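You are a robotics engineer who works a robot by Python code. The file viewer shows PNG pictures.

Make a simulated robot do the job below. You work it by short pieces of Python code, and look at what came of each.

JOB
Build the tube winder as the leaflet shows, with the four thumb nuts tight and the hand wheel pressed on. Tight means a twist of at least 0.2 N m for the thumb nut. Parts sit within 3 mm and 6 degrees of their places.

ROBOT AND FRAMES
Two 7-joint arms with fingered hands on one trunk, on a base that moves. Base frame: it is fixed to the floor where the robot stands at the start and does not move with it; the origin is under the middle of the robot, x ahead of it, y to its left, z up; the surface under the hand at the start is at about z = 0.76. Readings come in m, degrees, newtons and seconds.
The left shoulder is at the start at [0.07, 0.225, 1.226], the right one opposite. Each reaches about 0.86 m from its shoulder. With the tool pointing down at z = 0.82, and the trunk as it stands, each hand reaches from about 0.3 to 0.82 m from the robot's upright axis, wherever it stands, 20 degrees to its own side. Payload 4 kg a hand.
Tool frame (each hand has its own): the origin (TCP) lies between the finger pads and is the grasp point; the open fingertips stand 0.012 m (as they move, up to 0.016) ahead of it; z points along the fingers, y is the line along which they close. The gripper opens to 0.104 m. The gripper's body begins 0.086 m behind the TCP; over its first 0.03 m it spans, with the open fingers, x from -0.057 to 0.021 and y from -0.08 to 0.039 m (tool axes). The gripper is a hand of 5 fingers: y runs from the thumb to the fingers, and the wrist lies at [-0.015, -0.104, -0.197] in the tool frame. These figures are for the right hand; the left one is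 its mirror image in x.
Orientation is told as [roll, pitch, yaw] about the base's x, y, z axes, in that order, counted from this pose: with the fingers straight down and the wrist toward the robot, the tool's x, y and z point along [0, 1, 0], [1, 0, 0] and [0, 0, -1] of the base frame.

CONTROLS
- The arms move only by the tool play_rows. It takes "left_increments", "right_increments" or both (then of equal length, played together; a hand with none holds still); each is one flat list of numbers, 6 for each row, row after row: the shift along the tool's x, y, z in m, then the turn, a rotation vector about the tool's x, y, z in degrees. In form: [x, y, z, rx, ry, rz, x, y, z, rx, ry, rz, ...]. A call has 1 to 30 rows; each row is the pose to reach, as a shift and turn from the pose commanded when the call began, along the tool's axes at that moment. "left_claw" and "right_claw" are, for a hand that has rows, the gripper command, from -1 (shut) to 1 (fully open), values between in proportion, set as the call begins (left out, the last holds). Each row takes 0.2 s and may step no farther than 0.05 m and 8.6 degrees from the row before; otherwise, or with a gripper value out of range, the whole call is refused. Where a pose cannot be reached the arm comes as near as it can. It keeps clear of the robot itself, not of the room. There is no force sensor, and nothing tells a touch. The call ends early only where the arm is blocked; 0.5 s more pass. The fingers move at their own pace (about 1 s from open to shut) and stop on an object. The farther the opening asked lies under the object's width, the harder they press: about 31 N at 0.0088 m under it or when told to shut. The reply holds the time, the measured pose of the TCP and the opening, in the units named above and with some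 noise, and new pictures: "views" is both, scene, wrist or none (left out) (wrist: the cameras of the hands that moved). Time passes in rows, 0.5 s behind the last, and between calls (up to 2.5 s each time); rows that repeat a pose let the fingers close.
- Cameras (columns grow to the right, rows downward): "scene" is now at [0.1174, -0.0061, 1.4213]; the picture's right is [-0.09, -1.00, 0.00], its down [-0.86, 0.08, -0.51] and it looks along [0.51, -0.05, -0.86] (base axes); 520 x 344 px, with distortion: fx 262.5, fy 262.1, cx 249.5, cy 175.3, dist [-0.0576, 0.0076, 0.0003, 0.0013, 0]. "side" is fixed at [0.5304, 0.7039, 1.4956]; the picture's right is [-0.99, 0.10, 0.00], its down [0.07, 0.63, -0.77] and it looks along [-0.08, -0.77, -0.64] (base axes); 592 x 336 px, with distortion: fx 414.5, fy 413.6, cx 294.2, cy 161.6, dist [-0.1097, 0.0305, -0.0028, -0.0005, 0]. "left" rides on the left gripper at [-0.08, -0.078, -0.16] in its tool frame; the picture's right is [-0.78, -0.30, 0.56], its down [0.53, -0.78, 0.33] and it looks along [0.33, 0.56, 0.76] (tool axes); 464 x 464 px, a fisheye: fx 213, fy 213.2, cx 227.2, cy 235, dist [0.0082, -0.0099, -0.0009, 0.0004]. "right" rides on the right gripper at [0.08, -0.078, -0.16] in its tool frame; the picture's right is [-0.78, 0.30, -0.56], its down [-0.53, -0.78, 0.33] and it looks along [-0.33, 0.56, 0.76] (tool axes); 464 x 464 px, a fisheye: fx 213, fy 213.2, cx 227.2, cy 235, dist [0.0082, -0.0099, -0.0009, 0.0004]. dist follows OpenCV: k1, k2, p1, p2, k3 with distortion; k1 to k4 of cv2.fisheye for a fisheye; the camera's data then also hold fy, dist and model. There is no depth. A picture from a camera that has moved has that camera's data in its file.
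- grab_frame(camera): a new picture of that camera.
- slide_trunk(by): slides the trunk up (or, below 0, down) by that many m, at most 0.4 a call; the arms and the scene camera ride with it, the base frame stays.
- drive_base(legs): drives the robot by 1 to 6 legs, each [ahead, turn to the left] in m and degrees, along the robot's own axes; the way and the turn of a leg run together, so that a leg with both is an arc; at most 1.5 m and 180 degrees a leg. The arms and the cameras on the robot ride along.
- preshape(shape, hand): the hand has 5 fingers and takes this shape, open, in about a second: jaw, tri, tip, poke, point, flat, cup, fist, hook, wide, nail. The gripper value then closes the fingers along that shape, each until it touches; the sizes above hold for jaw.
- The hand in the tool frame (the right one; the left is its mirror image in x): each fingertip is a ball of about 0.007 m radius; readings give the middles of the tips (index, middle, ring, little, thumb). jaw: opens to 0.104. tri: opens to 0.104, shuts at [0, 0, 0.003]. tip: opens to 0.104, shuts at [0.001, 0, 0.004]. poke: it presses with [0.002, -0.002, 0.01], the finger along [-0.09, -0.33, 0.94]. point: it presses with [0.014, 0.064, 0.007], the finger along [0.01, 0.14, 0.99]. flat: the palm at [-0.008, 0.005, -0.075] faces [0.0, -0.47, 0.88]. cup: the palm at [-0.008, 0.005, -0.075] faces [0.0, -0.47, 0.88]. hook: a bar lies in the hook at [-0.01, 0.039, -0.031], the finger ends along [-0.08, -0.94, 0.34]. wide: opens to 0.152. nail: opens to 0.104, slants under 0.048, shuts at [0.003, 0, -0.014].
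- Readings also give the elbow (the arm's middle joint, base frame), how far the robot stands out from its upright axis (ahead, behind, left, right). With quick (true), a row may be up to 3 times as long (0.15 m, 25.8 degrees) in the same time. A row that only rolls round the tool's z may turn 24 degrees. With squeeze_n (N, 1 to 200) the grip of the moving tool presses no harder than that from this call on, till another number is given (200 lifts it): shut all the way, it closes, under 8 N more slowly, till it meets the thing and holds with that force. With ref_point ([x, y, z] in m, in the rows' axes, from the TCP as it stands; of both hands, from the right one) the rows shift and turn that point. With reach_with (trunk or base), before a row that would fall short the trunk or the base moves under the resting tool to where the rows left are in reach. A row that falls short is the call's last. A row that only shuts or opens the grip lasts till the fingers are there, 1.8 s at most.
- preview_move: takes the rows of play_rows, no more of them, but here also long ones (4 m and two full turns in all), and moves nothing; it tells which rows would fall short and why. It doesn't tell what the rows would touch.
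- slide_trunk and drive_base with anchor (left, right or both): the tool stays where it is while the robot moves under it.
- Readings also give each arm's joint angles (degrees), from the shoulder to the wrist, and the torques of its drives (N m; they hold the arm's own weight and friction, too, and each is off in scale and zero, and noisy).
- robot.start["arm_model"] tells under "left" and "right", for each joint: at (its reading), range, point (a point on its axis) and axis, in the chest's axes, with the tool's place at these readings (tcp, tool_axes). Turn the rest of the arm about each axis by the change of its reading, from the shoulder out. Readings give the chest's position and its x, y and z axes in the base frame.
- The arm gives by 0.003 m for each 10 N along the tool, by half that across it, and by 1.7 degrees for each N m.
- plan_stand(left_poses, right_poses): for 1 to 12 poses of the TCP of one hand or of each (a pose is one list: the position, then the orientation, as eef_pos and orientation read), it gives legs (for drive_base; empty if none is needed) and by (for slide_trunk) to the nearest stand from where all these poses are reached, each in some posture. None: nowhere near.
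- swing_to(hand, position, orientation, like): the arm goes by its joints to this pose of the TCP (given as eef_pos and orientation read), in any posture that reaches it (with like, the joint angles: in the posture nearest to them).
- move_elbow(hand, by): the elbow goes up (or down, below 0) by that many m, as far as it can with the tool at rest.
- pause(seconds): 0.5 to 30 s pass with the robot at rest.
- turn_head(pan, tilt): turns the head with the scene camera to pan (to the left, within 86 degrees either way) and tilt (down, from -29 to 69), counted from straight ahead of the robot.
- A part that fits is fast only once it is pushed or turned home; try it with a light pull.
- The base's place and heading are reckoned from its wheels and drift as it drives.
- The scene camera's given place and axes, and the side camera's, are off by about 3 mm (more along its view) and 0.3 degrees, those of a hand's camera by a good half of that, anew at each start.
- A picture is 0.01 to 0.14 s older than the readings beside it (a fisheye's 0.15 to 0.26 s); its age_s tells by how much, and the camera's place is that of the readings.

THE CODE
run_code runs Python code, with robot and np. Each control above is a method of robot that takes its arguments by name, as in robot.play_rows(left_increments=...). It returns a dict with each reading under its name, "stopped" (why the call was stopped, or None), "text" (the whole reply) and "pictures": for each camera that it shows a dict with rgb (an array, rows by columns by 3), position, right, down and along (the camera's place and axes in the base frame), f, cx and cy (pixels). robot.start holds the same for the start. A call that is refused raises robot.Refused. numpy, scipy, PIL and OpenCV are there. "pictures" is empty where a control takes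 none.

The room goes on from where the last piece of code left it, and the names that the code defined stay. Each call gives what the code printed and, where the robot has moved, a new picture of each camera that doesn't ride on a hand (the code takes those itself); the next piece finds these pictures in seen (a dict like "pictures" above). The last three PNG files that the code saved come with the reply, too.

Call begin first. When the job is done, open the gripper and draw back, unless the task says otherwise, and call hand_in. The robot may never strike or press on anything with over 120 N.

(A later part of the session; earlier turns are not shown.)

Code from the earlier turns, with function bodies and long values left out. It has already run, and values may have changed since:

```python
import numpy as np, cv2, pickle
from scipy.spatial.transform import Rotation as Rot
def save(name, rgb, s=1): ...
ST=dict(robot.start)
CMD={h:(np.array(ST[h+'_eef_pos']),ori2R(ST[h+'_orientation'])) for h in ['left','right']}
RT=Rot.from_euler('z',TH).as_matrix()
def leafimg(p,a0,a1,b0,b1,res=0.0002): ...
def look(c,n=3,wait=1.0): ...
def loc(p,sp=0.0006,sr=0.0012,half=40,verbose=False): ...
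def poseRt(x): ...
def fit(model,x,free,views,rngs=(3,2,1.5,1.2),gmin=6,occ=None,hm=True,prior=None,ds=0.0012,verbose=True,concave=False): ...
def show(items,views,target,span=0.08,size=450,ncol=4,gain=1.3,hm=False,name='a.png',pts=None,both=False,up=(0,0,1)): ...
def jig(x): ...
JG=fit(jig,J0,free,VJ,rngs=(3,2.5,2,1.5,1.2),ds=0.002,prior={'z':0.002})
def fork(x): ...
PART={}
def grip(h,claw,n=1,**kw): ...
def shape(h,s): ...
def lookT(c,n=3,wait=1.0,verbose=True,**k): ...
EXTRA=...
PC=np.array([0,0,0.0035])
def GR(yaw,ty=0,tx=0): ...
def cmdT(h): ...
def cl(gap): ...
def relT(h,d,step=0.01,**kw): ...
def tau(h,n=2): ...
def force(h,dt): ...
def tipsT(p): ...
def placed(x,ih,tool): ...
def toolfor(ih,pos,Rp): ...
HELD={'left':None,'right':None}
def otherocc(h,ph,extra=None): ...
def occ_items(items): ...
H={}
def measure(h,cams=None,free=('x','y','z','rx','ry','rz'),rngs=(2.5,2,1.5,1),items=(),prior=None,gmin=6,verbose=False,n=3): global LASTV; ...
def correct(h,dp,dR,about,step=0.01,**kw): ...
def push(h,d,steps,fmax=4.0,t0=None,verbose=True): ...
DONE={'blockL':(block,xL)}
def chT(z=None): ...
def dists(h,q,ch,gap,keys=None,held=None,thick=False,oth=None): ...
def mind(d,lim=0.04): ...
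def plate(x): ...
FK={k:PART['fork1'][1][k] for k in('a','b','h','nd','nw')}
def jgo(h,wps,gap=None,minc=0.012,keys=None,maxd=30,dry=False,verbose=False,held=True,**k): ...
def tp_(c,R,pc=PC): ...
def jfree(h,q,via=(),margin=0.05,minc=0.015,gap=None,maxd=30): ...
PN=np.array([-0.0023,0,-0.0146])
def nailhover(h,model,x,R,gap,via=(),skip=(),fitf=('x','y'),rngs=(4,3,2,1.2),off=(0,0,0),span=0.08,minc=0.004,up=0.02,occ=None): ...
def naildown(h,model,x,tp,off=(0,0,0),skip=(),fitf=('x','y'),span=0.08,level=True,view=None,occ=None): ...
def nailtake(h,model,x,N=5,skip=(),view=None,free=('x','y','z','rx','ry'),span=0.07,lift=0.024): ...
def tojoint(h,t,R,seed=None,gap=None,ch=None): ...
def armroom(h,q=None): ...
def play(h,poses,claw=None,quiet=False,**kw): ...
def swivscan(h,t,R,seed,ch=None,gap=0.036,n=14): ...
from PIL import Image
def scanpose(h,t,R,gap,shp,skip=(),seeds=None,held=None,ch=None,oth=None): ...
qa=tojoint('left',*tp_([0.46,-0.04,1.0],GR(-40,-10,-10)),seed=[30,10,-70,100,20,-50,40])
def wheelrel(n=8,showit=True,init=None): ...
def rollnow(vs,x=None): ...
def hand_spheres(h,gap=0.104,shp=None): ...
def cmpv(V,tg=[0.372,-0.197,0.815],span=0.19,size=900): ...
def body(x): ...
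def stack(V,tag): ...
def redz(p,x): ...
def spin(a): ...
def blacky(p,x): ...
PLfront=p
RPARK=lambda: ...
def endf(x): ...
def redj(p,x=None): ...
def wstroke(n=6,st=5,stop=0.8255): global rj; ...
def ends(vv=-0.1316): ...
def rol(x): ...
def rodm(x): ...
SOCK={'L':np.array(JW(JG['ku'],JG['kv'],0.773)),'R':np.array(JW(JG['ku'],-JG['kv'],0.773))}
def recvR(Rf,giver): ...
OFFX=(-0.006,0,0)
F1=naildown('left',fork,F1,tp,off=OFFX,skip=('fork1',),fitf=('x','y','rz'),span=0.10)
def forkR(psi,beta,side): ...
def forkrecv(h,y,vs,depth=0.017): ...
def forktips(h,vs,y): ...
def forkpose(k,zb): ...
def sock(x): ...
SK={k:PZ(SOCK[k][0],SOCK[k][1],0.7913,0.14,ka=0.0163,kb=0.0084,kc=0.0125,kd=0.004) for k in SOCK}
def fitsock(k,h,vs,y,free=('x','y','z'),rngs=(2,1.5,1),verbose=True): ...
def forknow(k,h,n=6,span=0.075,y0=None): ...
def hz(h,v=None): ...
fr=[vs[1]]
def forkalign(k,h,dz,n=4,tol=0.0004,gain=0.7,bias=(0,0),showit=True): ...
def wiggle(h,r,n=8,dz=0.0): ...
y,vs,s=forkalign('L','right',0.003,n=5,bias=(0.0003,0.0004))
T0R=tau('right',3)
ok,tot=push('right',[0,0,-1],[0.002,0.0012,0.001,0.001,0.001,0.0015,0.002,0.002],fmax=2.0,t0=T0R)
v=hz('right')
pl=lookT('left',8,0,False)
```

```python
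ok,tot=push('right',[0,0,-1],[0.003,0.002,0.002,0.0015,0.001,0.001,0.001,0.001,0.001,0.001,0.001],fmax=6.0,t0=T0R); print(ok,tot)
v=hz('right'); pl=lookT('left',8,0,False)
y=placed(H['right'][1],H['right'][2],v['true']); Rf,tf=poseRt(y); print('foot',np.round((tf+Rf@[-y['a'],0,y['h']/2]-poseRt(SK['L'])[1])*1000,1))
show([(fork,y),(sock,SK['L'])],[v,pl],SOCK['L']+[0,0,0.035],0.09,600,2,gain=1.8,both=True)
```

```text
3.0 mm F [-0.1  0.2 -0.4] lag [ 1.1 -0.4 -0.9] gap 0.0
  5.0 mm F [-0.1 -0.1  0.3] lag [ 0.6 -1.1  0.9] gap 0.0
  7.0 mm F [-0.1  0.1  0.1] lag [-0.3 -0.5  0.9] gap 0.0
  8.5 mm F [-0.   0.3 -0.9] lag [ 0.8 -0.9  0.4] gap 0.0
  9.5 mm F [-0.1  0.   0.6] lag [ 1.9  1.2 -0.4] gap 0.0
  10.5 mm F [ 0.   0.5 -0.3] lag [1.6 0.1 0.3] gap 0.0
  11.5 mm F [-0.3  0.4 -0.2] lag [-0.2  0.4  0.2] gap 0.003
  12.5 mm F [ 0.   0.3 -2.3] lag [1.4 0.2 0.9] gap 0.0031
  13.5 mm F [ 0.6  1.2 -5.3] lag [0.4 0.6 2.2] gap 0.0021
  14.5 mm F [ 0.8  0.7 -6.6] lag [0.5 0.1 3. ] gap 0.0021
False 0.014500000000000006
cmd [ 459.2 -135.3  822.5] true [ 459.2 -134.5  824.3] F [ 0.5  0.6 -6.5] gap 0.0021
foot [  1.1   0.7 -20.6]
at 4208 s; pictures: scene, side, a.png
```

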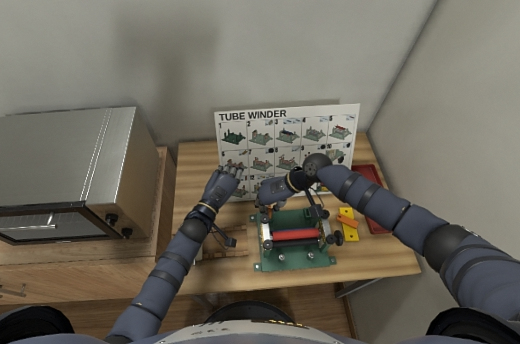

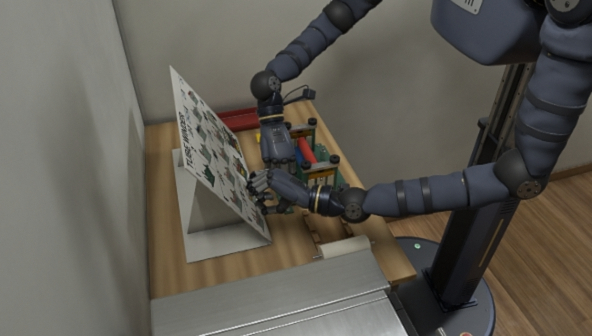

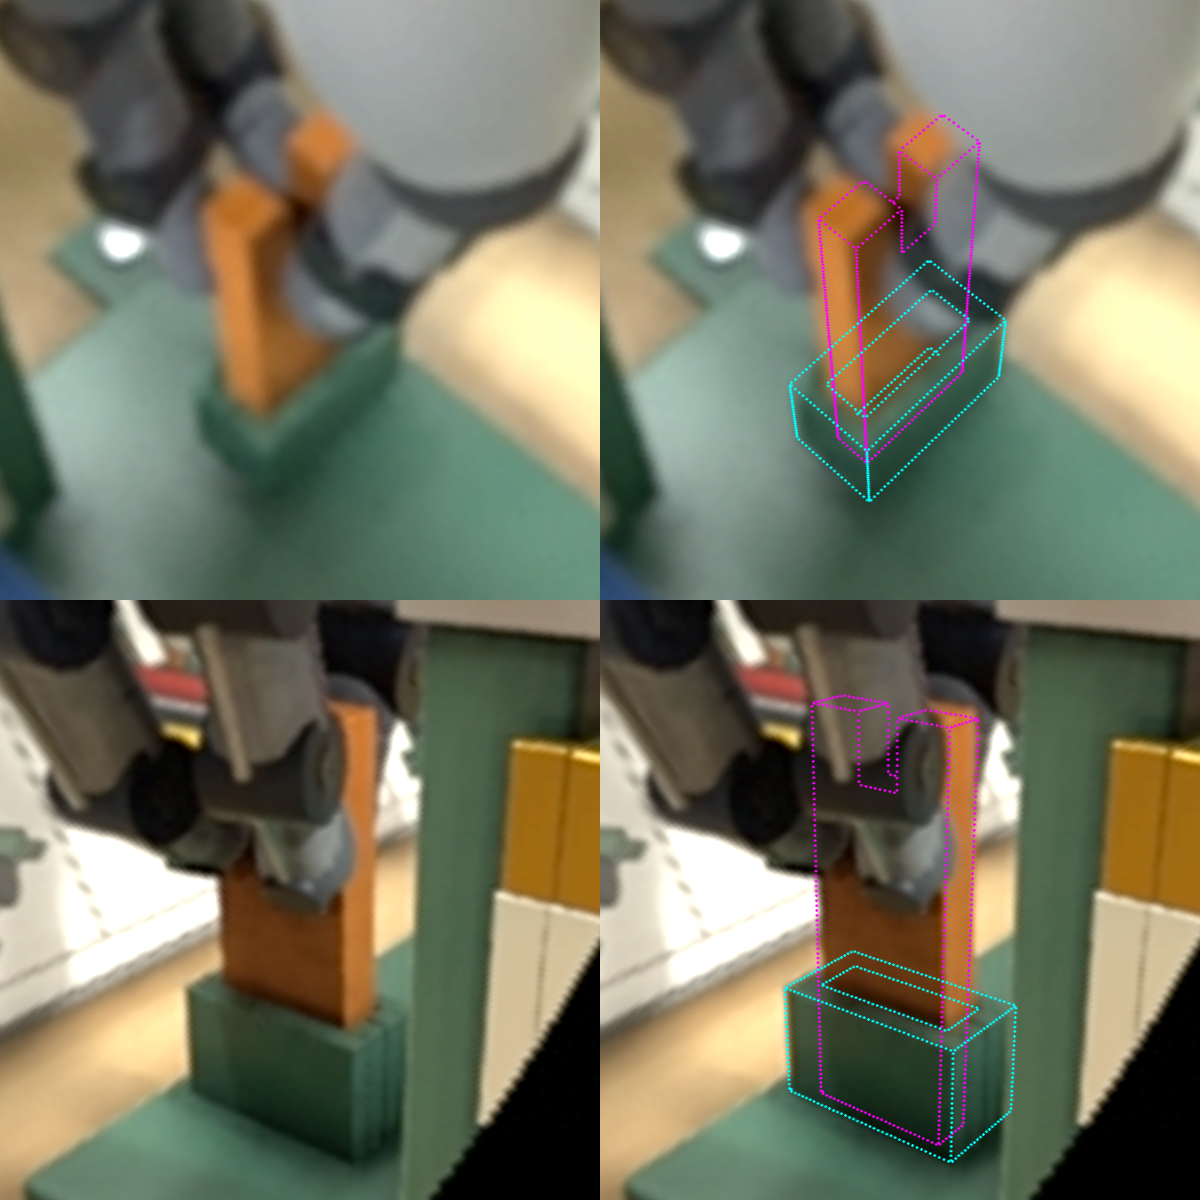

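```python
def forktop(k,p,x0=None):
    pos,Rp=forkpose(k,0.7725); x=x0 or dict(FK,x=pos[0],y=pos[1]+0.0004,z=pos[2],rx=0.,ry=0.,rz=0.,R0=Rp)
    return x
def topfit(k,vs,h=None,x=None,free=('x','y','z','rx','ry'),rngs=(3,2,1.5,1),verbose=True):
    x=x or forktop(k,None); its=[(sock,SK[k])]+[v for kk_,v in DONE.items() if kk_!='fork'+k]
    oc=otherocc(h,[v for v in vs if v['hand']==h][0],occ_items(its)) if h else occ_items(its)
    y=fit(fork,x,list(free),vs,rngs=rngs,occ=lambda p,Pw,Pl:oc(p,Pw,Pl)&(Pw[:,2]>0.795),prior={'x':0.001,'y':0.001,'z':0.003,'rx':1.5,'ry':1.5,'rz':1.5},verbose=False)
    Rf,tf=poseRt(y); print('top',np.round((tf+Rf@[y['a'],0,y['h']/2])*1000,1),'tilt',np.round(np.degrees(Rot.from_matrix(Rf@forkpose(k,0)[1].T).as_rotvec()),1)); return y
y0=topfit('L',[v,pl],'right'); pl0=pl
grip('right',-1,2,squeeze_n=20)
ok,tot=push('right',[0,0,-1],[0.001]*7,fmax=14.0,t0=T0R)
v=hz('right'); pl=lookT('left',8,0,False); y1=topfit('L',[v,pl],'right'); pl1=pl
ok,tot=push('right',[0,0,1],[0.003,0.002,0.001,0.001,0.001,0.001,0.001,0.001,0.001,0.001],fmax=2.5,t0=T0R)
v=hz('right'); pl=lookT('left',8,0,False); y2=topfit('L',[v,pl],'right')
save('a.png',np.hstack([show([],[p],SOCK['L']+[0,0,0.04],0.085,600,1,gain=1.8,name=None) for p in (pl0,pl1,pl)]))
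```

```text
top [ 460.2 -135.3  838. ] tilt [-1.1  0.2 -0. ]
right pos [ 0.477  -0.0569  0.8254] ori [-0.2  0.  99.6] err mm [-0.4  0.2  2.9] deg [-0.  -0.1 -0.3] gap 0.0013 q [32.8, 26.7, -60.0, 78.3, 76.1, -57.8, -65.3] elb [0.2968, -0.3687, 1.099] t 4208.9
  1.0 mm F [ 0.9  1.4 -8.9] lag [0.2 0.6 3.7] gap 0.001
  2.0 mm F [ 1.   1.  -8.7] lag [1.2 1.2 4.4] gap 0.001
  3.0 mm F [  1.5   2.5 -11.6] lag [1.3 1.3 5.2] gap 0.001
  4.0 mm F [  1.7   2.7 -12.4] lag [1.5 1.4 5.9] gap 0.0018
  5.0 mm F [  2.3   3.2 -14.6] lag [1.7 0.5 6.5] gap 0.0021
cmd [ 459.2 -135.3  817.5] true [ 460.  -133.7  823.4] F [  2.3   3.2 -15. ] gap 0.0022
top [ 460.1 -134.7  838.1] tilt [-1.3 -0.3 -0. ]
  3.0 mm F [ 0.6  1.3 -9.1] lag [2.1 0.1 3.9] gap 0.0014
  5.0 mm F [ 0.2 -0.1 -4.6] lag [-0.2 -1.4  2. ] gap 0.002
  6.0 mm F [-0.6 -0.2 -3. ] lag [1.3 0.1 1.9] gap 0.0014
  7.0 mm F [-0.1  0.1 -0.6] lag [ 1.4 -0.5  0.3] gap 0.0013
  8.0 mm F [-0.3 -0.3  0.2] lag [0.7 0.2 1.3] gap 0.0009
  9.0 mm F [-0.3  0.1 -0.5] lag [0.7 0.1 0.3] gap 0.0004
  10.0 mm F [-1.   0.  -0.4] lag [ 1.1 -0.6  0.6] gap 0.0005
  11.0 mm F [-0.9  0.6 -0.8] lag [ 1.  -0.6 -0.5] gap 0.0005
  12.0 mm F [-1.1  0.1 -0.2] lag [0.6 0.5 0.2] gap 0.0006
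  13.0 mm F [-0.9 -0.   0.4] lag [ 0.3 -1.3 -0.6] gap 0.0006
cmd [ 459.2 -135.3  830.5] true [ 459.4 -134.6  829.1] F [-0.9  0.1 -0.1] gap 0.0006
top [ 458.5 -135.5  840.3] tilt [-0.8 -1.2 -0. ]
at 4226 s; pictures: scene, side, a.png
```

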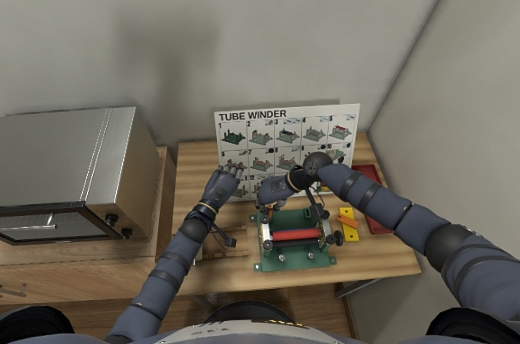

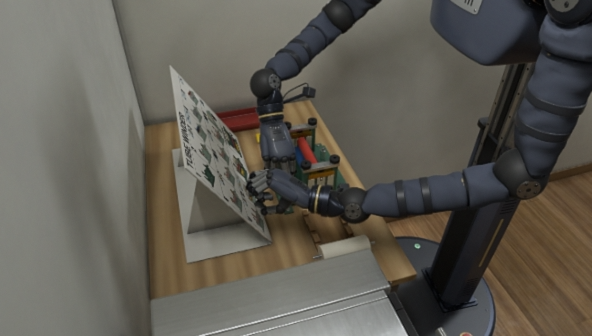

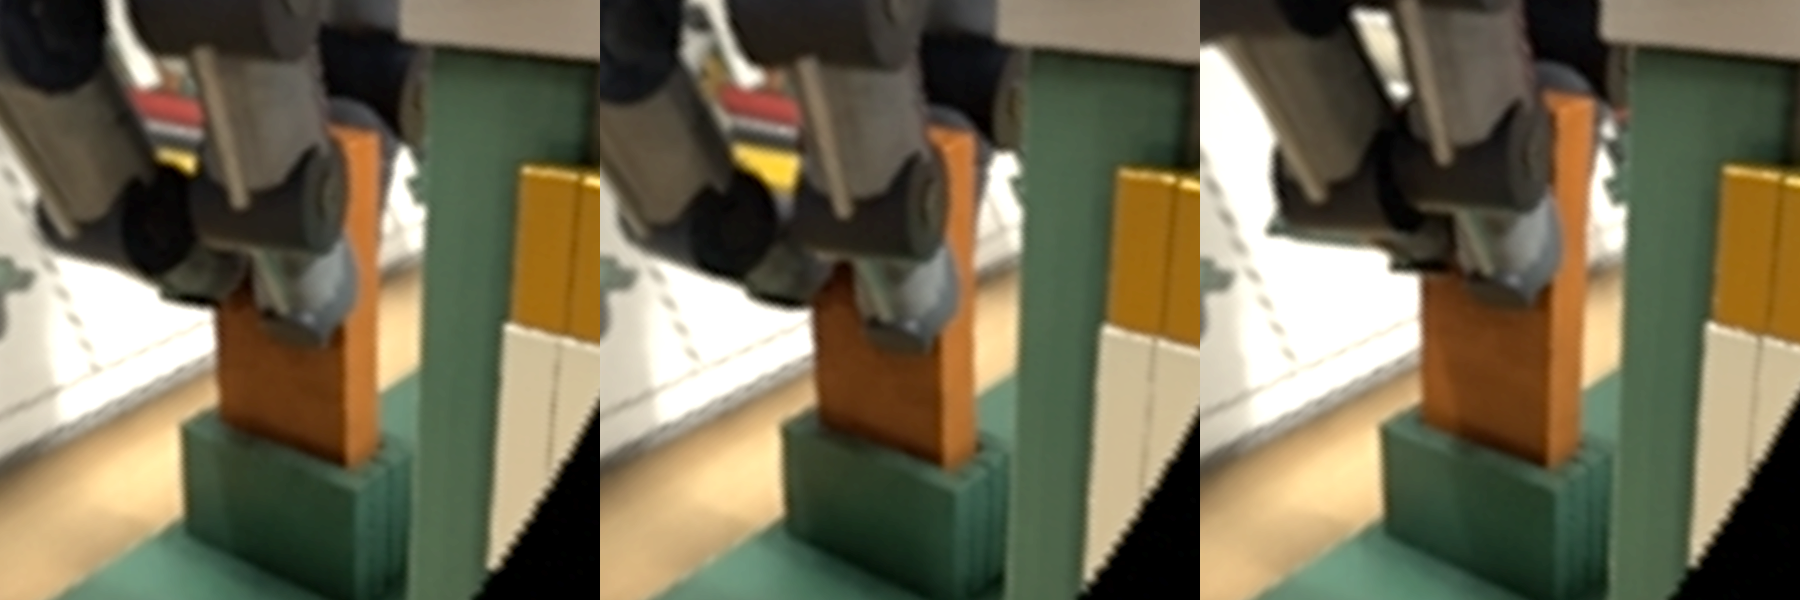

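```python
grip('right',-1,2,squeeze_n=6,quiet=True)
relT('right',[0.0004,-0.0008,0],minc=-0.03,skip=('held','jig'),quiet=True)
ok,tot=push('right',[0,0,-1],[0.003,0.0015,0.001,0.001,0.001,0.001,0.001],fmax=2.5,t0=T0R)
relT('right',[0,0,0.001],minc=-0.03,skip=('held','jig'),quiet=True)
grip('right',cl(0.022),3); HELD['right']=None; H['right']=None
relT('right',[0,0,0.045],step=0.008,minc=-0.01,skip=('jig',),quiet=True)
vs=[lookT('right',8,0.5,False),lookT('left',8,0,False)]
yL=topfit('L',vs,'right',free=('x','y','z','rx','ry','rz'))
show([(fork,yL),(sock,SK['L'])],vs,SOCK['L']+[0,0,0.04],0.09,600,2,gain=1.6,both=True)
```

```text
3.0 mm F [-0.3  0.5 -1. ] lag [-0.3 -0.7  0.2] gap 0.001
  4.5 mm F [-0.5  0.  -0.5] lag [-0.3  0.6  0.6] gap 0.0013
  5.5 mm F [ 0.1  0.4 -1.7] lag [1.2 0.6 1.2] gap 0.0014
  6.5 mm F [ 0.2  0.1 -4.1] lag [ 1.6 -0.2  1.5] gap 0.0016
right pos [ 0.4791 -0.0579  0.8253] ori [-0.2  0.  99.7] err mm [ 1.2 -0.1  0.3] deg [-0.  -0.1 -0.2] gap 0.0234 q [32.7, 26.8, -59.8, 78.3, 76.1, -58.0, -65.3] elb [0.297, -0.3705, 1.1025] t 4233.6
top [ 459.9 -136.2  837.8] tilt [-0.4  0.1 -1.2]
at 4236 s; pictures: scene, side, a.png
```

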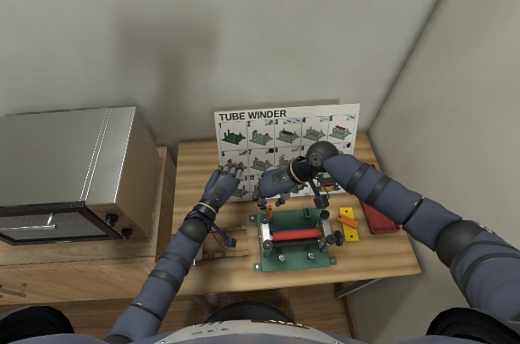

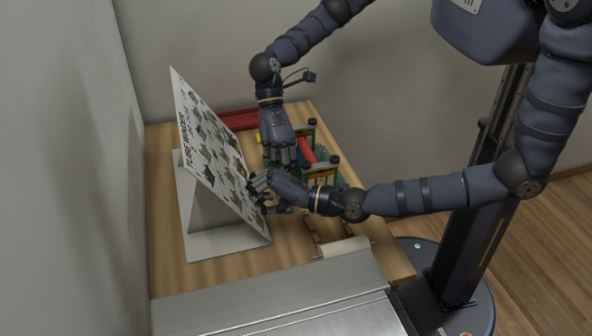

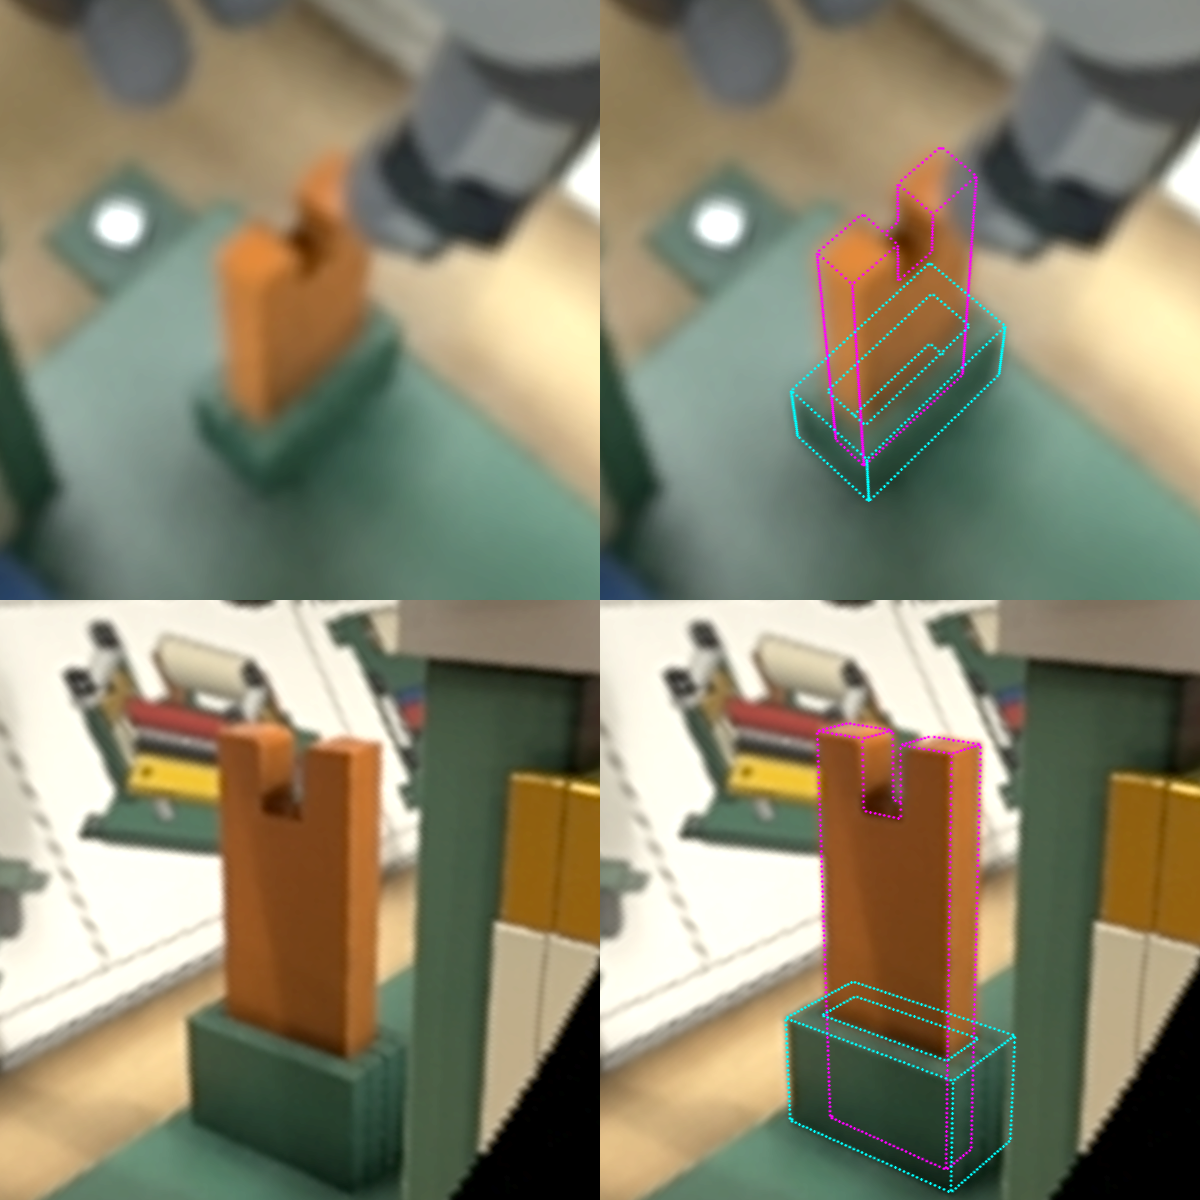

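```python
DONE['forkL']=(fork,yL); ITEMS=[(jig,JG)]+list(DONE.values())
EXTRA['forkL']=[([0.4475,-0.1402,0.77],[0.4725,-0.1326,0.838])]
t,R=cmdT('right'); jgo('right',[(t+[0,-0.03,0.06],R)],minc=0.008)
jfree('right',tojoint('right',*tp_([0.43,-0.38,0.95],GR(0,0,-10)),seed=[-15,20,0,113,20,-50,0]))
p=loc(look('left',12,0.5))
im=leafimg(p,0.0,0.30,0.195,0.297,0.00018)
Image.fromarray(np.clip(np.array(im)*1.1,0,255).astype(np.uint8)).save('v.png')
```

```text
path clearance mm {'jig': (15, 0), 'forkL': (24, 0)}
  end q [ 30.  31. -44.  95.  73. -75. -57.] elbow [ 0.215 -0.439  1.106] ik 0.0
right at [ 0.46  -0.166  0.93 ] [-0.1 -0.1 90.4] q [30.6, 31.2, -44.6, 94.7, 73.6, -75.2, -57.5] chest 1.3498 {}
right ik 0.0 [-17.  25.   8. 123.  24. -59.   4.] {}
path clearance mm {}
right at [ 0.429 -0.38   0.953] [  0. -10.  -0.] q [-17.1, 25.1, 7.5, 123.6, 24.4, -59.2, 4.1] chest 1.3489 {}
at 4241 s; pictures: scene, side, v.png
```

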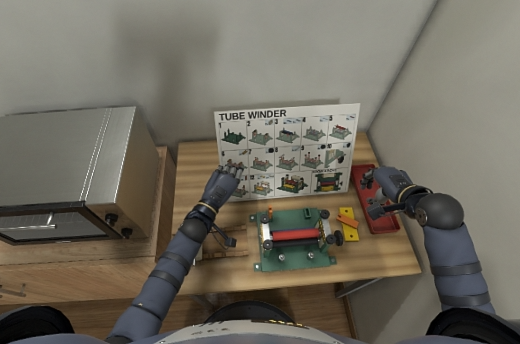

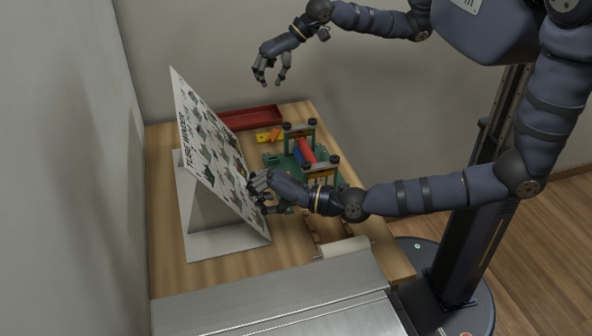

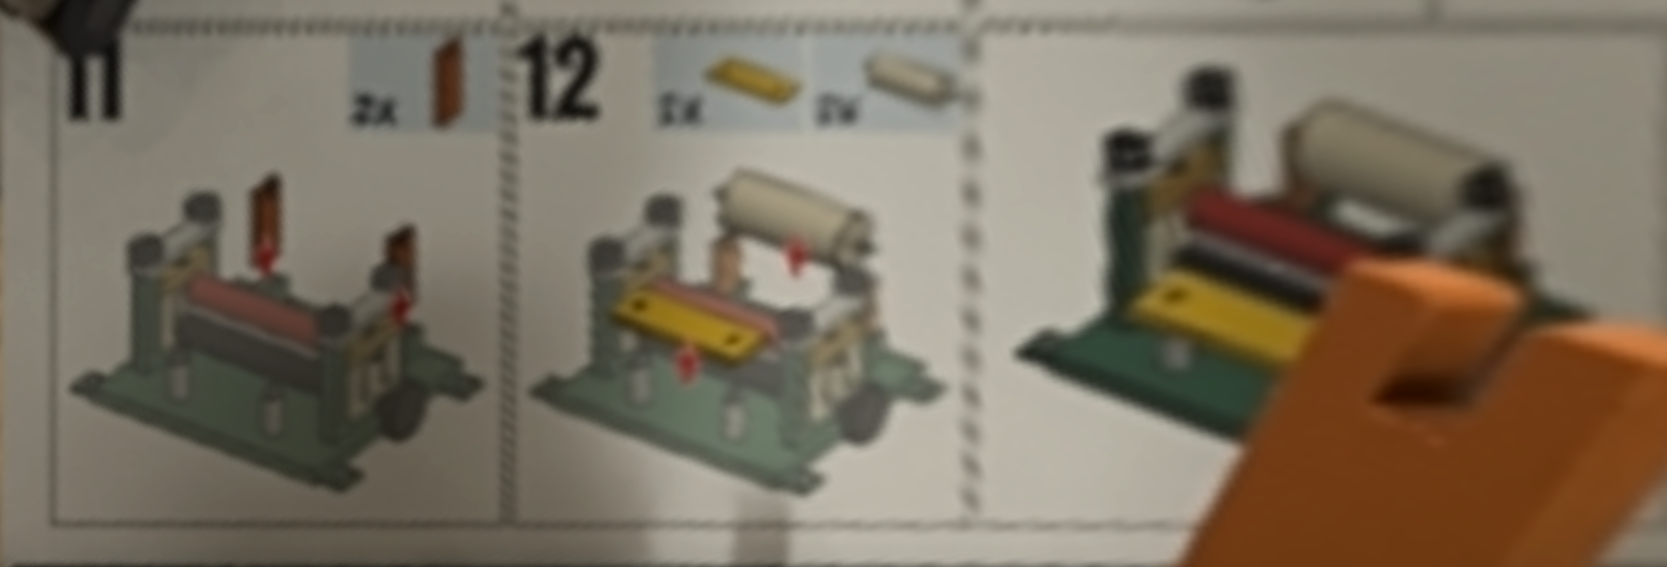

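```python
jfree('left',qa)
F2=dict(PART['fork2'][1]); PL=dict(PART['plate'][1]); pnR=PN*[-1,1,1]
shape('right','nail'); grip('right',cl(0.036),1,quiet=True)
R=GR(F2['rz']-90,-3,0); c=np.array([F2['x'],F2['y'],F2['z']+0.0075])+poseRt(F2)[0]@np.array(OFFX)
b=scanpose('right',*tp_(c,R,pnR),0.036,'nail',skip=('table','plate'),seeds=[[-10,10,20,90,20,-50,30]]); print(b)
swivscan('right',*tp_(c,R,pnR),b[1])
jgo('right',[tp_(c+[0,0,0.07],R,pnR)])
p=lookT('right',6)
F2=fit(fork,F2,['x','y','rz'],[p],rngs=(5,3,2,1.2)); PL=fit(plate,PL,['x','y','rz'],[p],rngs=(4,3,2,1.2),occ=occ_items([(fork,F2)]))
show([(fork,F2),(plate,PL)],[p],c,0.14,650,2,gain=1.2,both=True)
```

```text
path clearance mm {'leaf': (28, 0)}
left at [ 0.458 -0.039  1.003] [-10. -10. -40.] q [31.9, 41.1, -59.3, 122.4, 30.8, -54.7, 37.4] chest 1.3493 {}
(np.float64(0.01193534318236553), array([ -7.5126,  21.7774, -15.6063,  90.7025, -14.0728, -56.0046,  57.3241]), {'jig': 24, 'tray': 2, 'black': 34, 'wheel': 17}, 45)
(q3, room, self) [(-124, 11, 186), (-116, 4, 188), (-107, 0, 189), (-98, -2, 189), (-89, -1, 188), (-80, 1, 186), (-71, 6, 183), (-63, 14, 178), (-54, 24, 173), (-45, 38, 165), (-37, 55, 154), (-30, 77, 142), (-22, 75, 128), (-15, 72, 111), (-8, 70, 93), (-2, 68, 75), (3, 66, 55), (10, 64, 36), (16, 62, 17), (23, 61, 0), (29, 61, -16), (30, 61, -18)]
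path clearance mm {'wheel': (32, 6)}
  end q [-10.   1.   7. 105. -16. -62.  26.] elbow [ 0.029 -0.276  1.021] ik 0.0
right at [ 0.423 -0.392  0.829] [ -3.   -0.  -34.3] q [-10.5, 3.9, 5.1, 104.7, -14.8, -62.7, 28.9] chest 1.3492 {}
loc right 47 med 0.057 d [ 0.79  1.74 -0.14] [ 0.03 -0.02 -0.01] tool-cmd(T) mm [0.7  1.19 0.25] [0.08 0.12 0.  ]
fit n 251 med 0.32 x=427.62(0.15) y=-383.97(0.20) rz=55.71(0.31)
fit n 296 med 0.29 x=420.04(0.16) y=-387.36(0.11) rz=-4.60(0.16)
at 4251 s; pictures: scene, side, a.png
```

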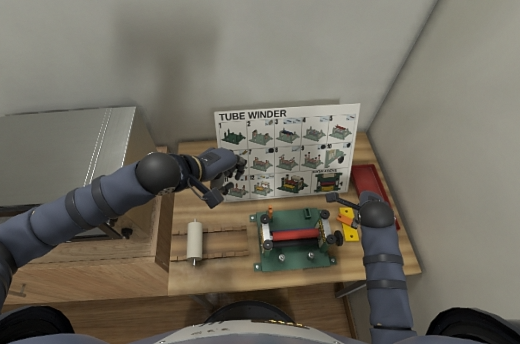

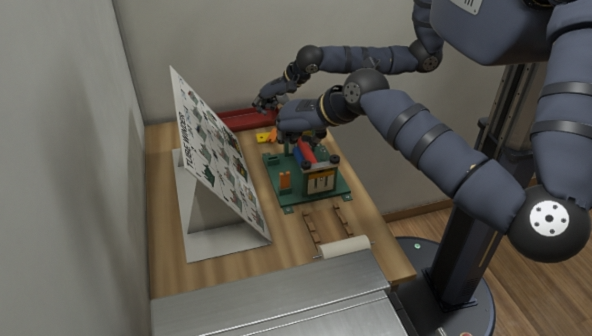

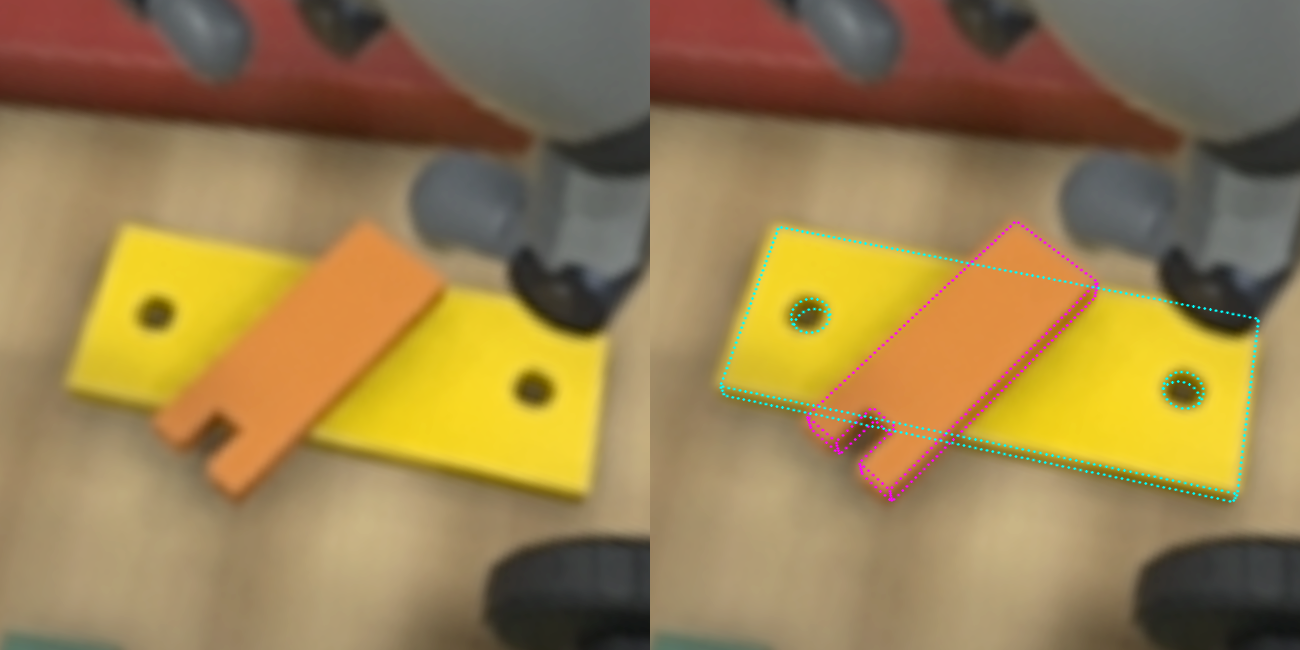

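```python
PL=fit(plate,PL,['x','y','rz','h','a','b','d','ri'],[p],rngs=(3,2,1.5,1.2),occ=occ_items([(fork,F2)]))
F2=fit(fork,F2,['x','y','z','rz'],[p],rngs=(3,2,1.5,1.2))
c=np.array([F2['x'],F2['y'],F2['z']+0.0075])+poseRt(F2)[0]@np.array(OFFX)
for ty in(-3,-6,-9,-12):
    R=GR(F2['rz']-90,ty,0); b=scanpose('right',*tp_(c,R,pnR),0.036,'nail',skip=('table','plate'),seeds=[[-10,10,-10,90,-14,-56,50]]); print(ty,np.round(b[1]),b[2])
show([(fork,F2),(plate,PL)],[p],c,0.14,650,2,gain=1.2,both=True)
```

```text
fit n 315 med 0.09 x=420.82(0.11) y=-389.87(0.19) rz=-4.48(0.12) h=1.49(0.39) a=57.98(0.17) b=21.83(0.14) d=43.51(0.20) ri=4.14(0.14)
fit n 249 med 0.17 x=427.60(0.18) y=-381.26(0.56) z=770.39(1.20) rz=55.86(0.28)
-3 [ -9.  15.  -8.  92. -16. -55.  48.] {'jig': 29, 'tray': 7, 'black': 32, 'wheel': 14}
-6 [ -6.  25. -21.  91. -15. -61.  61.] {'jig': 25, 'tray': 9, 'black': 31, 'wheel': 12}
-9 [  1.  33. -35.  91. -12. -66.  71.] {'jig': 22, 'tray': 11, 'black': 30, 'wheel': 11}
-12 [  4.  34. -40.  90. -11. -69.  73.] {'jig': 20, 'tray': 12, 'black': 29, 'wheel': 10}
at 4251 s; pictures: a.png
```

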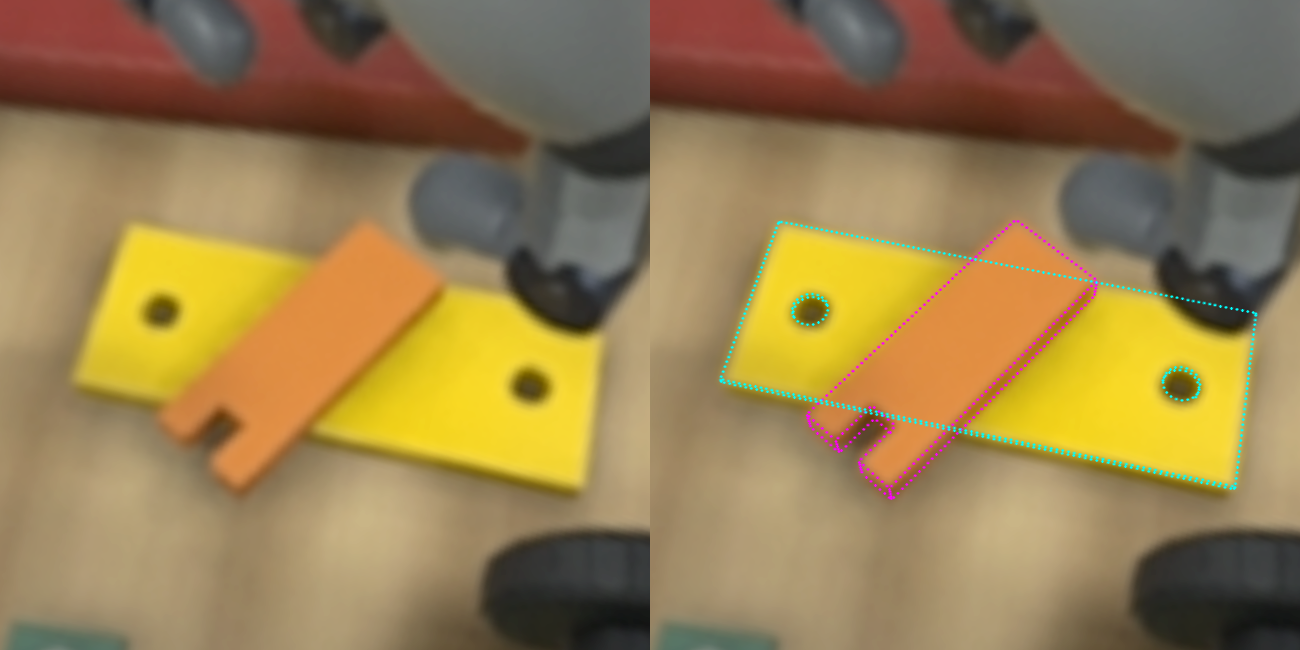

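```python
PL=dict(PART['plate'][1],x=0.420,y=-0.3874,h=0.006); F2=dict(PART['fork2'][1],x=0.4276,y=-0.3835,z=0.767)
VV=[p,PLfront]
PL=fit(plate,PL,['x','y','rz','h','a','b','d'],VV,rngs=(4,3,2,1.5,1.2),occ=occ_items([(fork,F2)]+ITEMS))
F2=fit(fork,F2,['x','y','z','rz'],VV,rngs=(4,3,2,1.5,1.2),occ=occ_items(ITEMS))
show([(fork,F2),(plate,PL)],VV,c,0.14,600,2,gain=1.3,both=True)
```

```text
fit n 459 med 0.15 x=420.48(0.12) y=-386.06(0.13) rz=-4.57(0.14) h=7.34(0.15) a=56.11(0.12) b=21.01(0.12) d=42.01(0.25)
fit n 297 med 0.22 x=427.71(0.13) y=-381.62(0.23) z=769.48(0.31) rz=55.82(0.28)
at 4251 s; pictures: a.png
```

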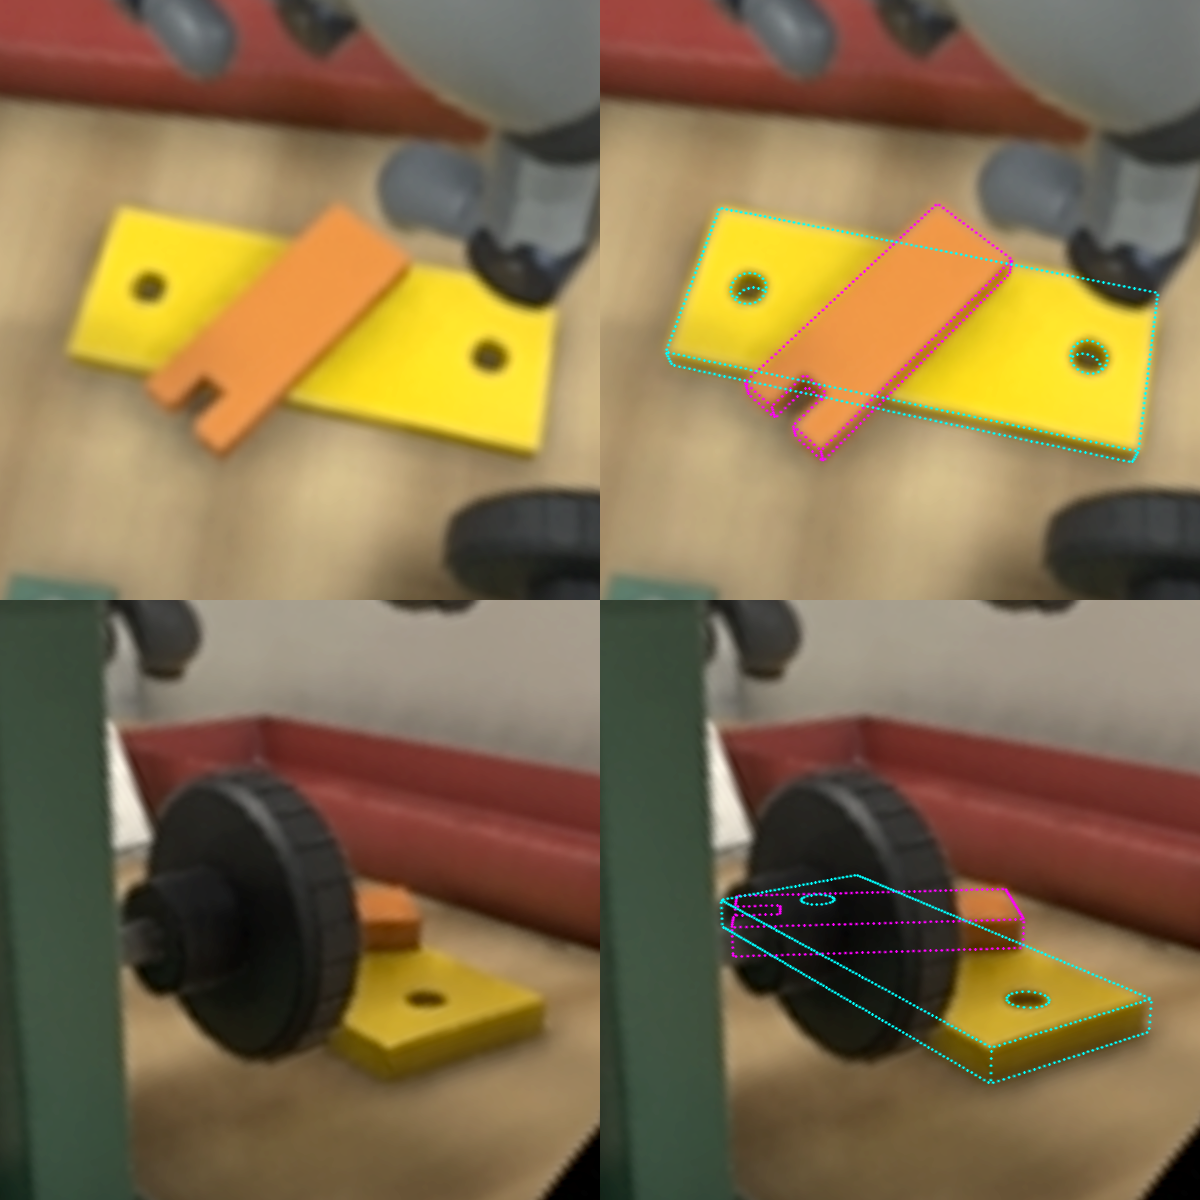

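```python
PL['h']=0.0072; F2['z']=0.7686
EXTRA['plate']=[([0.363,-0.4126,0.76],[0.478,-0.3606,0.7683]),([0.399,-0.416,0.76],[0.456,-0.348,0.776])]
R=GR(F2['rz']-90,-7,0); OFFX=(-0.005,0,0)
F2,tp,c=nailhover('right',fork,F2,R,0.036,fitf=('x','y','rz'),off=OFFX,span=0.10)
print(ST['right_joint angles'],armroom('right'))
F2=naildown('right',fork,F2,tp,off=OFFX,skip=('plate',),fitf=('x','y','rz'),span=0.10)
print(ST['right_joint angles'],armroom('right'),mind(dists('right',np.array(ST['right_joint angles']),chT(),0.036)))
```

```text
path clearance mm {'table': (28, 2), 'tray': (24, 2), 'plate': (13, 2), 'black': (33, 2), 'wheel': (15, 2)}
  end q [ -9.   2.   3.  95. -22. -57.  33.] elbow [ 0.036 -0.28   1.021] ik 0.0
right at [ 0.423 -0.389  0.782] [ -7.    0.  -34.2] q [-8.9, 2.0, 3.6, 94.8, -22.3, -56.6, 32.1] chest 1.3492 {'table': 27, 'tray': 24, 'plate': 12, 'wheel': 14}
loc right 33 med 0.06 d [0.64 1.37 0.85] [0.02 0.   0.01] tool-cmd(T) mm [1.08 1.38 0.74] [ 0.09  0.08 -0.13]
[[ 447.9 -399.9  796.4]
 [ 402.9 -370.5  797.7]]
fit n 191 med 0.2 x=427.89(0.16) y=-381.97(0.19) rz=55.61(0.39)
[-8.9, 2.0, 3.7, 94.9, -22.3, -56.6, 32.1] 0.12894427108674505
loc right 29 med 0.059 d [0.52 0.75 0.88] [-0.08 -0.    0.06] tool-cmd(T) mm [ 0.55  1.82 -0.  ] [ 0.08 -0.09 -0.1 ]
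fit n 54 med 0.23 x=428.48(0.77) y=-382.27(0.97) rz=52.73(0.93)
miss [ 0.9 -0.6  0.7] [[ 447.  -400.3  780.4]
 [ 402.  -371.   780.3]]
loc right 29 med 0.056 d [0.33 0.33 0.08] [-0.1   0.02  0.05] tool-cmd(T) mm [0.81 1.22 0.04] [ 0.06 -0.05 -0.12]
fit n 56 med 0.25 x=427.91(0.67) y=-382.15(1.01) rz=56.66(0.65)
miss [-0.4  0.4  0.7] [[ 448.  -401.4  780.5]
 [ 403.1 -372.   780.3]]
  2.0 mm F [ 0.4 -0.4 -0.9] lag [ 1.3 -0.3  1.1] gap 0.0373
  3.0 mm F [ 0.3 -0.8 -0.6] lag [ 0.4  0.1 -0.5] gap 0.0373
  4.0 mm F [ 0.2 -0.4 -0.5] lag [ 0.2  1.1 -0. ] gap 0.0374
  5.0 mm F [ 0.1 -0.8 -2.6] lag [0.4 0.3 1.3] gap 0.0359
loc right 27 med 0.059 d [-0.04  1.53  0.69] [-0.03  0.02  0.03] tool-cmd(T) mm [1.61 0.57 1.38] [ 0.05 -0.17 -0.05]
[[ 447.6 -401.   776.8]
 [ 406.1 -372.4  776.1]] part [ 425.2 -386.3  776.1]
[-8.6, 11.1, -6.1, 90.4, -22.2, -55.3, 46.1] 0.12676520016212023 {'table': 7, 'jig': 20, 'tray': 8, 'plate': -8, 'black': 32, 'wheel': 13}
at 4262 s; pictures: scene, side, a.png
```

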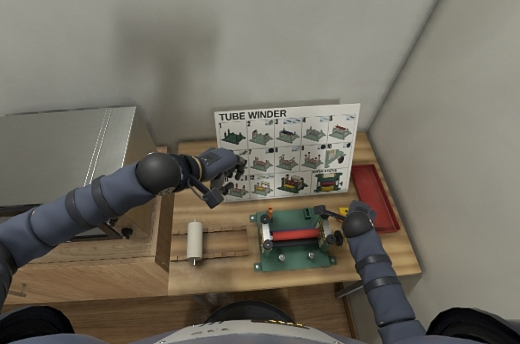

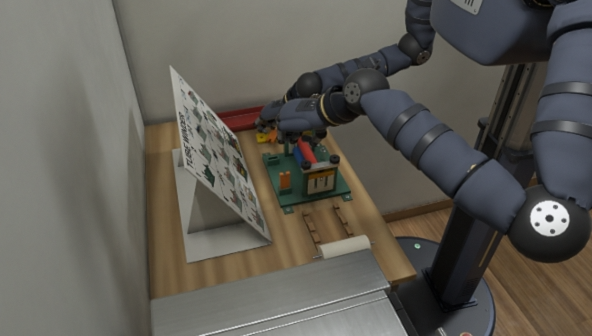

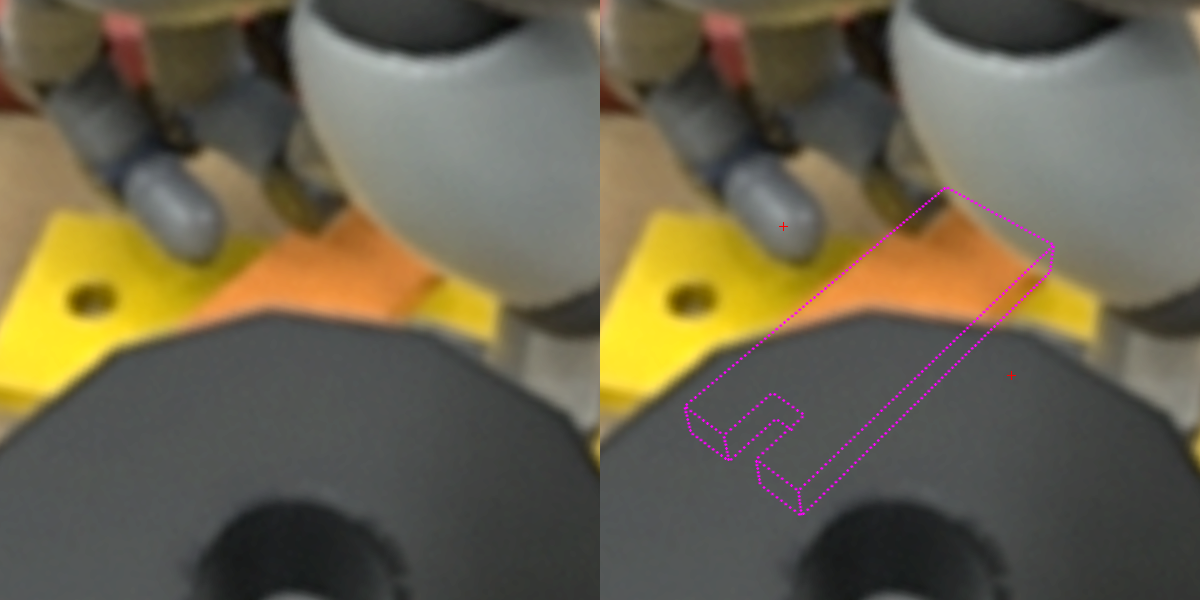

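```python
F2.update(x=0.42789,y=-0.38197,rz=55.7)
y,vs=nailtake('right',fork,F2,N=5,skip=('plate','tray'),span=0.13,lift=0.032)
show([(fork,y),(plate,PL)],vs,poseRt(y)[1],0.14,600,2,gain=1.3,both=True,pts=list(tipsT(vs[0])[[0,4]]))
```

```text
right pos [ 0.4847 -0.3145  0.7623] ori [ -6.8  -1.5 -24.6] err mm [0.3 0.4 1.4] deg [ 0.1 -0.2  0. ] gap 0.0221 q [-8.6, 11.1, -6.1, 90.5, -22.2, -55.4, 46.1] elb [0.0967, -0.318, 1.0266] t 4264.4
loc right 34 med 0.049 d [0.39 0.58 0.76] [ 0.01  0.02 -0.04] tool-cmd(T) mm [0.74 1.22 1.17] [ 0.03 -0.02 -0.1 ]
gap 0.0181
at 4267 s; pictures: scene, side, a.png
```

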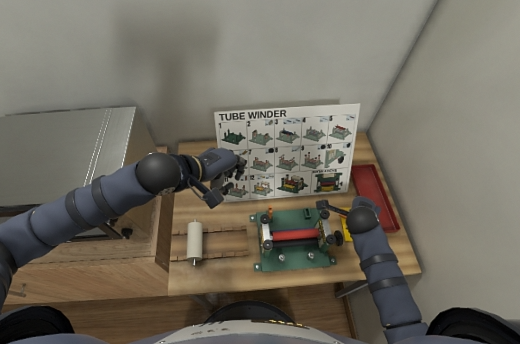

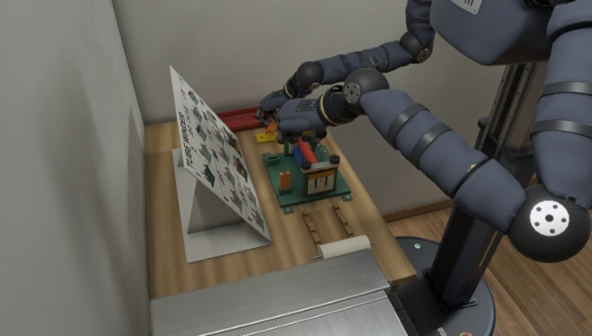

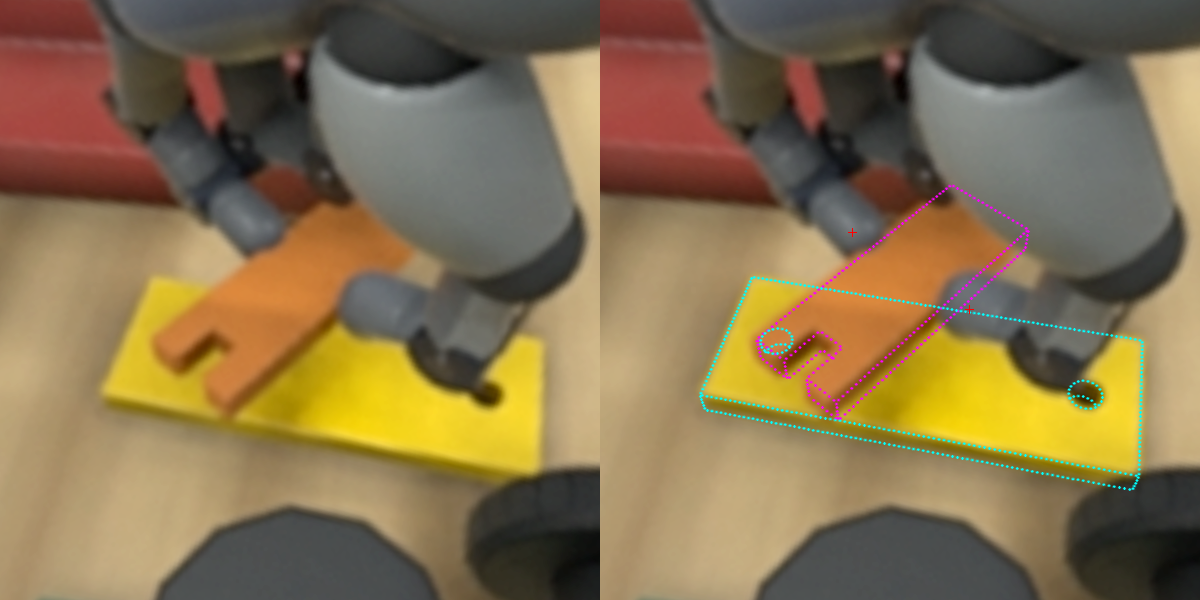

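```python
EXTRA['plate']=EXTRA['plate'][:1]
relT('right',[0,-0.003,0.05],step=0.010,minc=0.005,quiet=True)
y,vs,chg=measure('right',cams=['right'],verbose=True,n=5,rngs=(3,2,1.5,1),prior={'x':0.002,'y':0.002,'z':0.001,'rx':2,'ry':2,'rz':3}); print(chg)
ihR=H['right'][2]; print(np.round(ihR[0]*1000,1),np.round(ihR[1],2))
CF=np.array([0.47,-0.20,0.95])
for psi in(0,15,30):
  for beta in(42,):
    Rf=forkR(psi,beta,-1); tR,RR=toolfor(ihR,CF,Rf); RL=recvR(Rf,'right'); tL=CF+Rf@[F1['a']-0.017,0,F1['h']/2]-RL@PC
    bR=scanpose('right',tR,RR,0.02,'nail',seeds=[[-5,12,-26,113,19,-48,46],[10,30,-40,110,40,-40,10]]); bL=scanpose('left',tL,RL,0.02,'tri',seeds=[[20,30,-70,100,90,-30,-60],[10,30,-40,110,60,-20,0]])
    print(psi,beta,*[None if b is None else (np.round(b[1]),b[2],b[3]) for b in(bR,bL)])
```

```text
loc right 47 med 0.052 d [-0.53  0.85  0.03] [ 0.    0.01 -0.07] tool-cmd(T) mm [ 0.82  1.96 -0.07] [ 0.03 -0.02 -0.06]
fit n 155 med 0.11 x=428.55(0.35) y=-383.24(0.58) z=849.59(0.81) rx=-0.66(1.27) ry=-0.74(1.07) rz=-0.31(0.80)
0.0014991301492329953
[ 8.6 -1.  -7.9] [[ 0.99  0.01 -0.12]
 [ 0.01 -1.    0.01]
 [-0.12 -0.01 -0.99]]
0 42 (array([ -0.,  32., -19., 111.,  45., -50.,  30.]), {}, 33) (array([ 22.,  12., -42.,  77., 110., -49., -90.]), {}, 35)
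15 42 (array([  6.,  31., -18., 103.,  62., -57.,   7.]), {}, 41) (array([ 18.,  18., -51.,  89., 110., -24., -85.]), {}, 41)
30 42 (array([ 13.,  30., -21.,  94.,  74., -66.,  -9.]), {}, 49) (array([ 14.,  19., -55.,  96.,  44.,  -4., -22.]), {}, 42)
at 4269 s; pictures: scene, side
```

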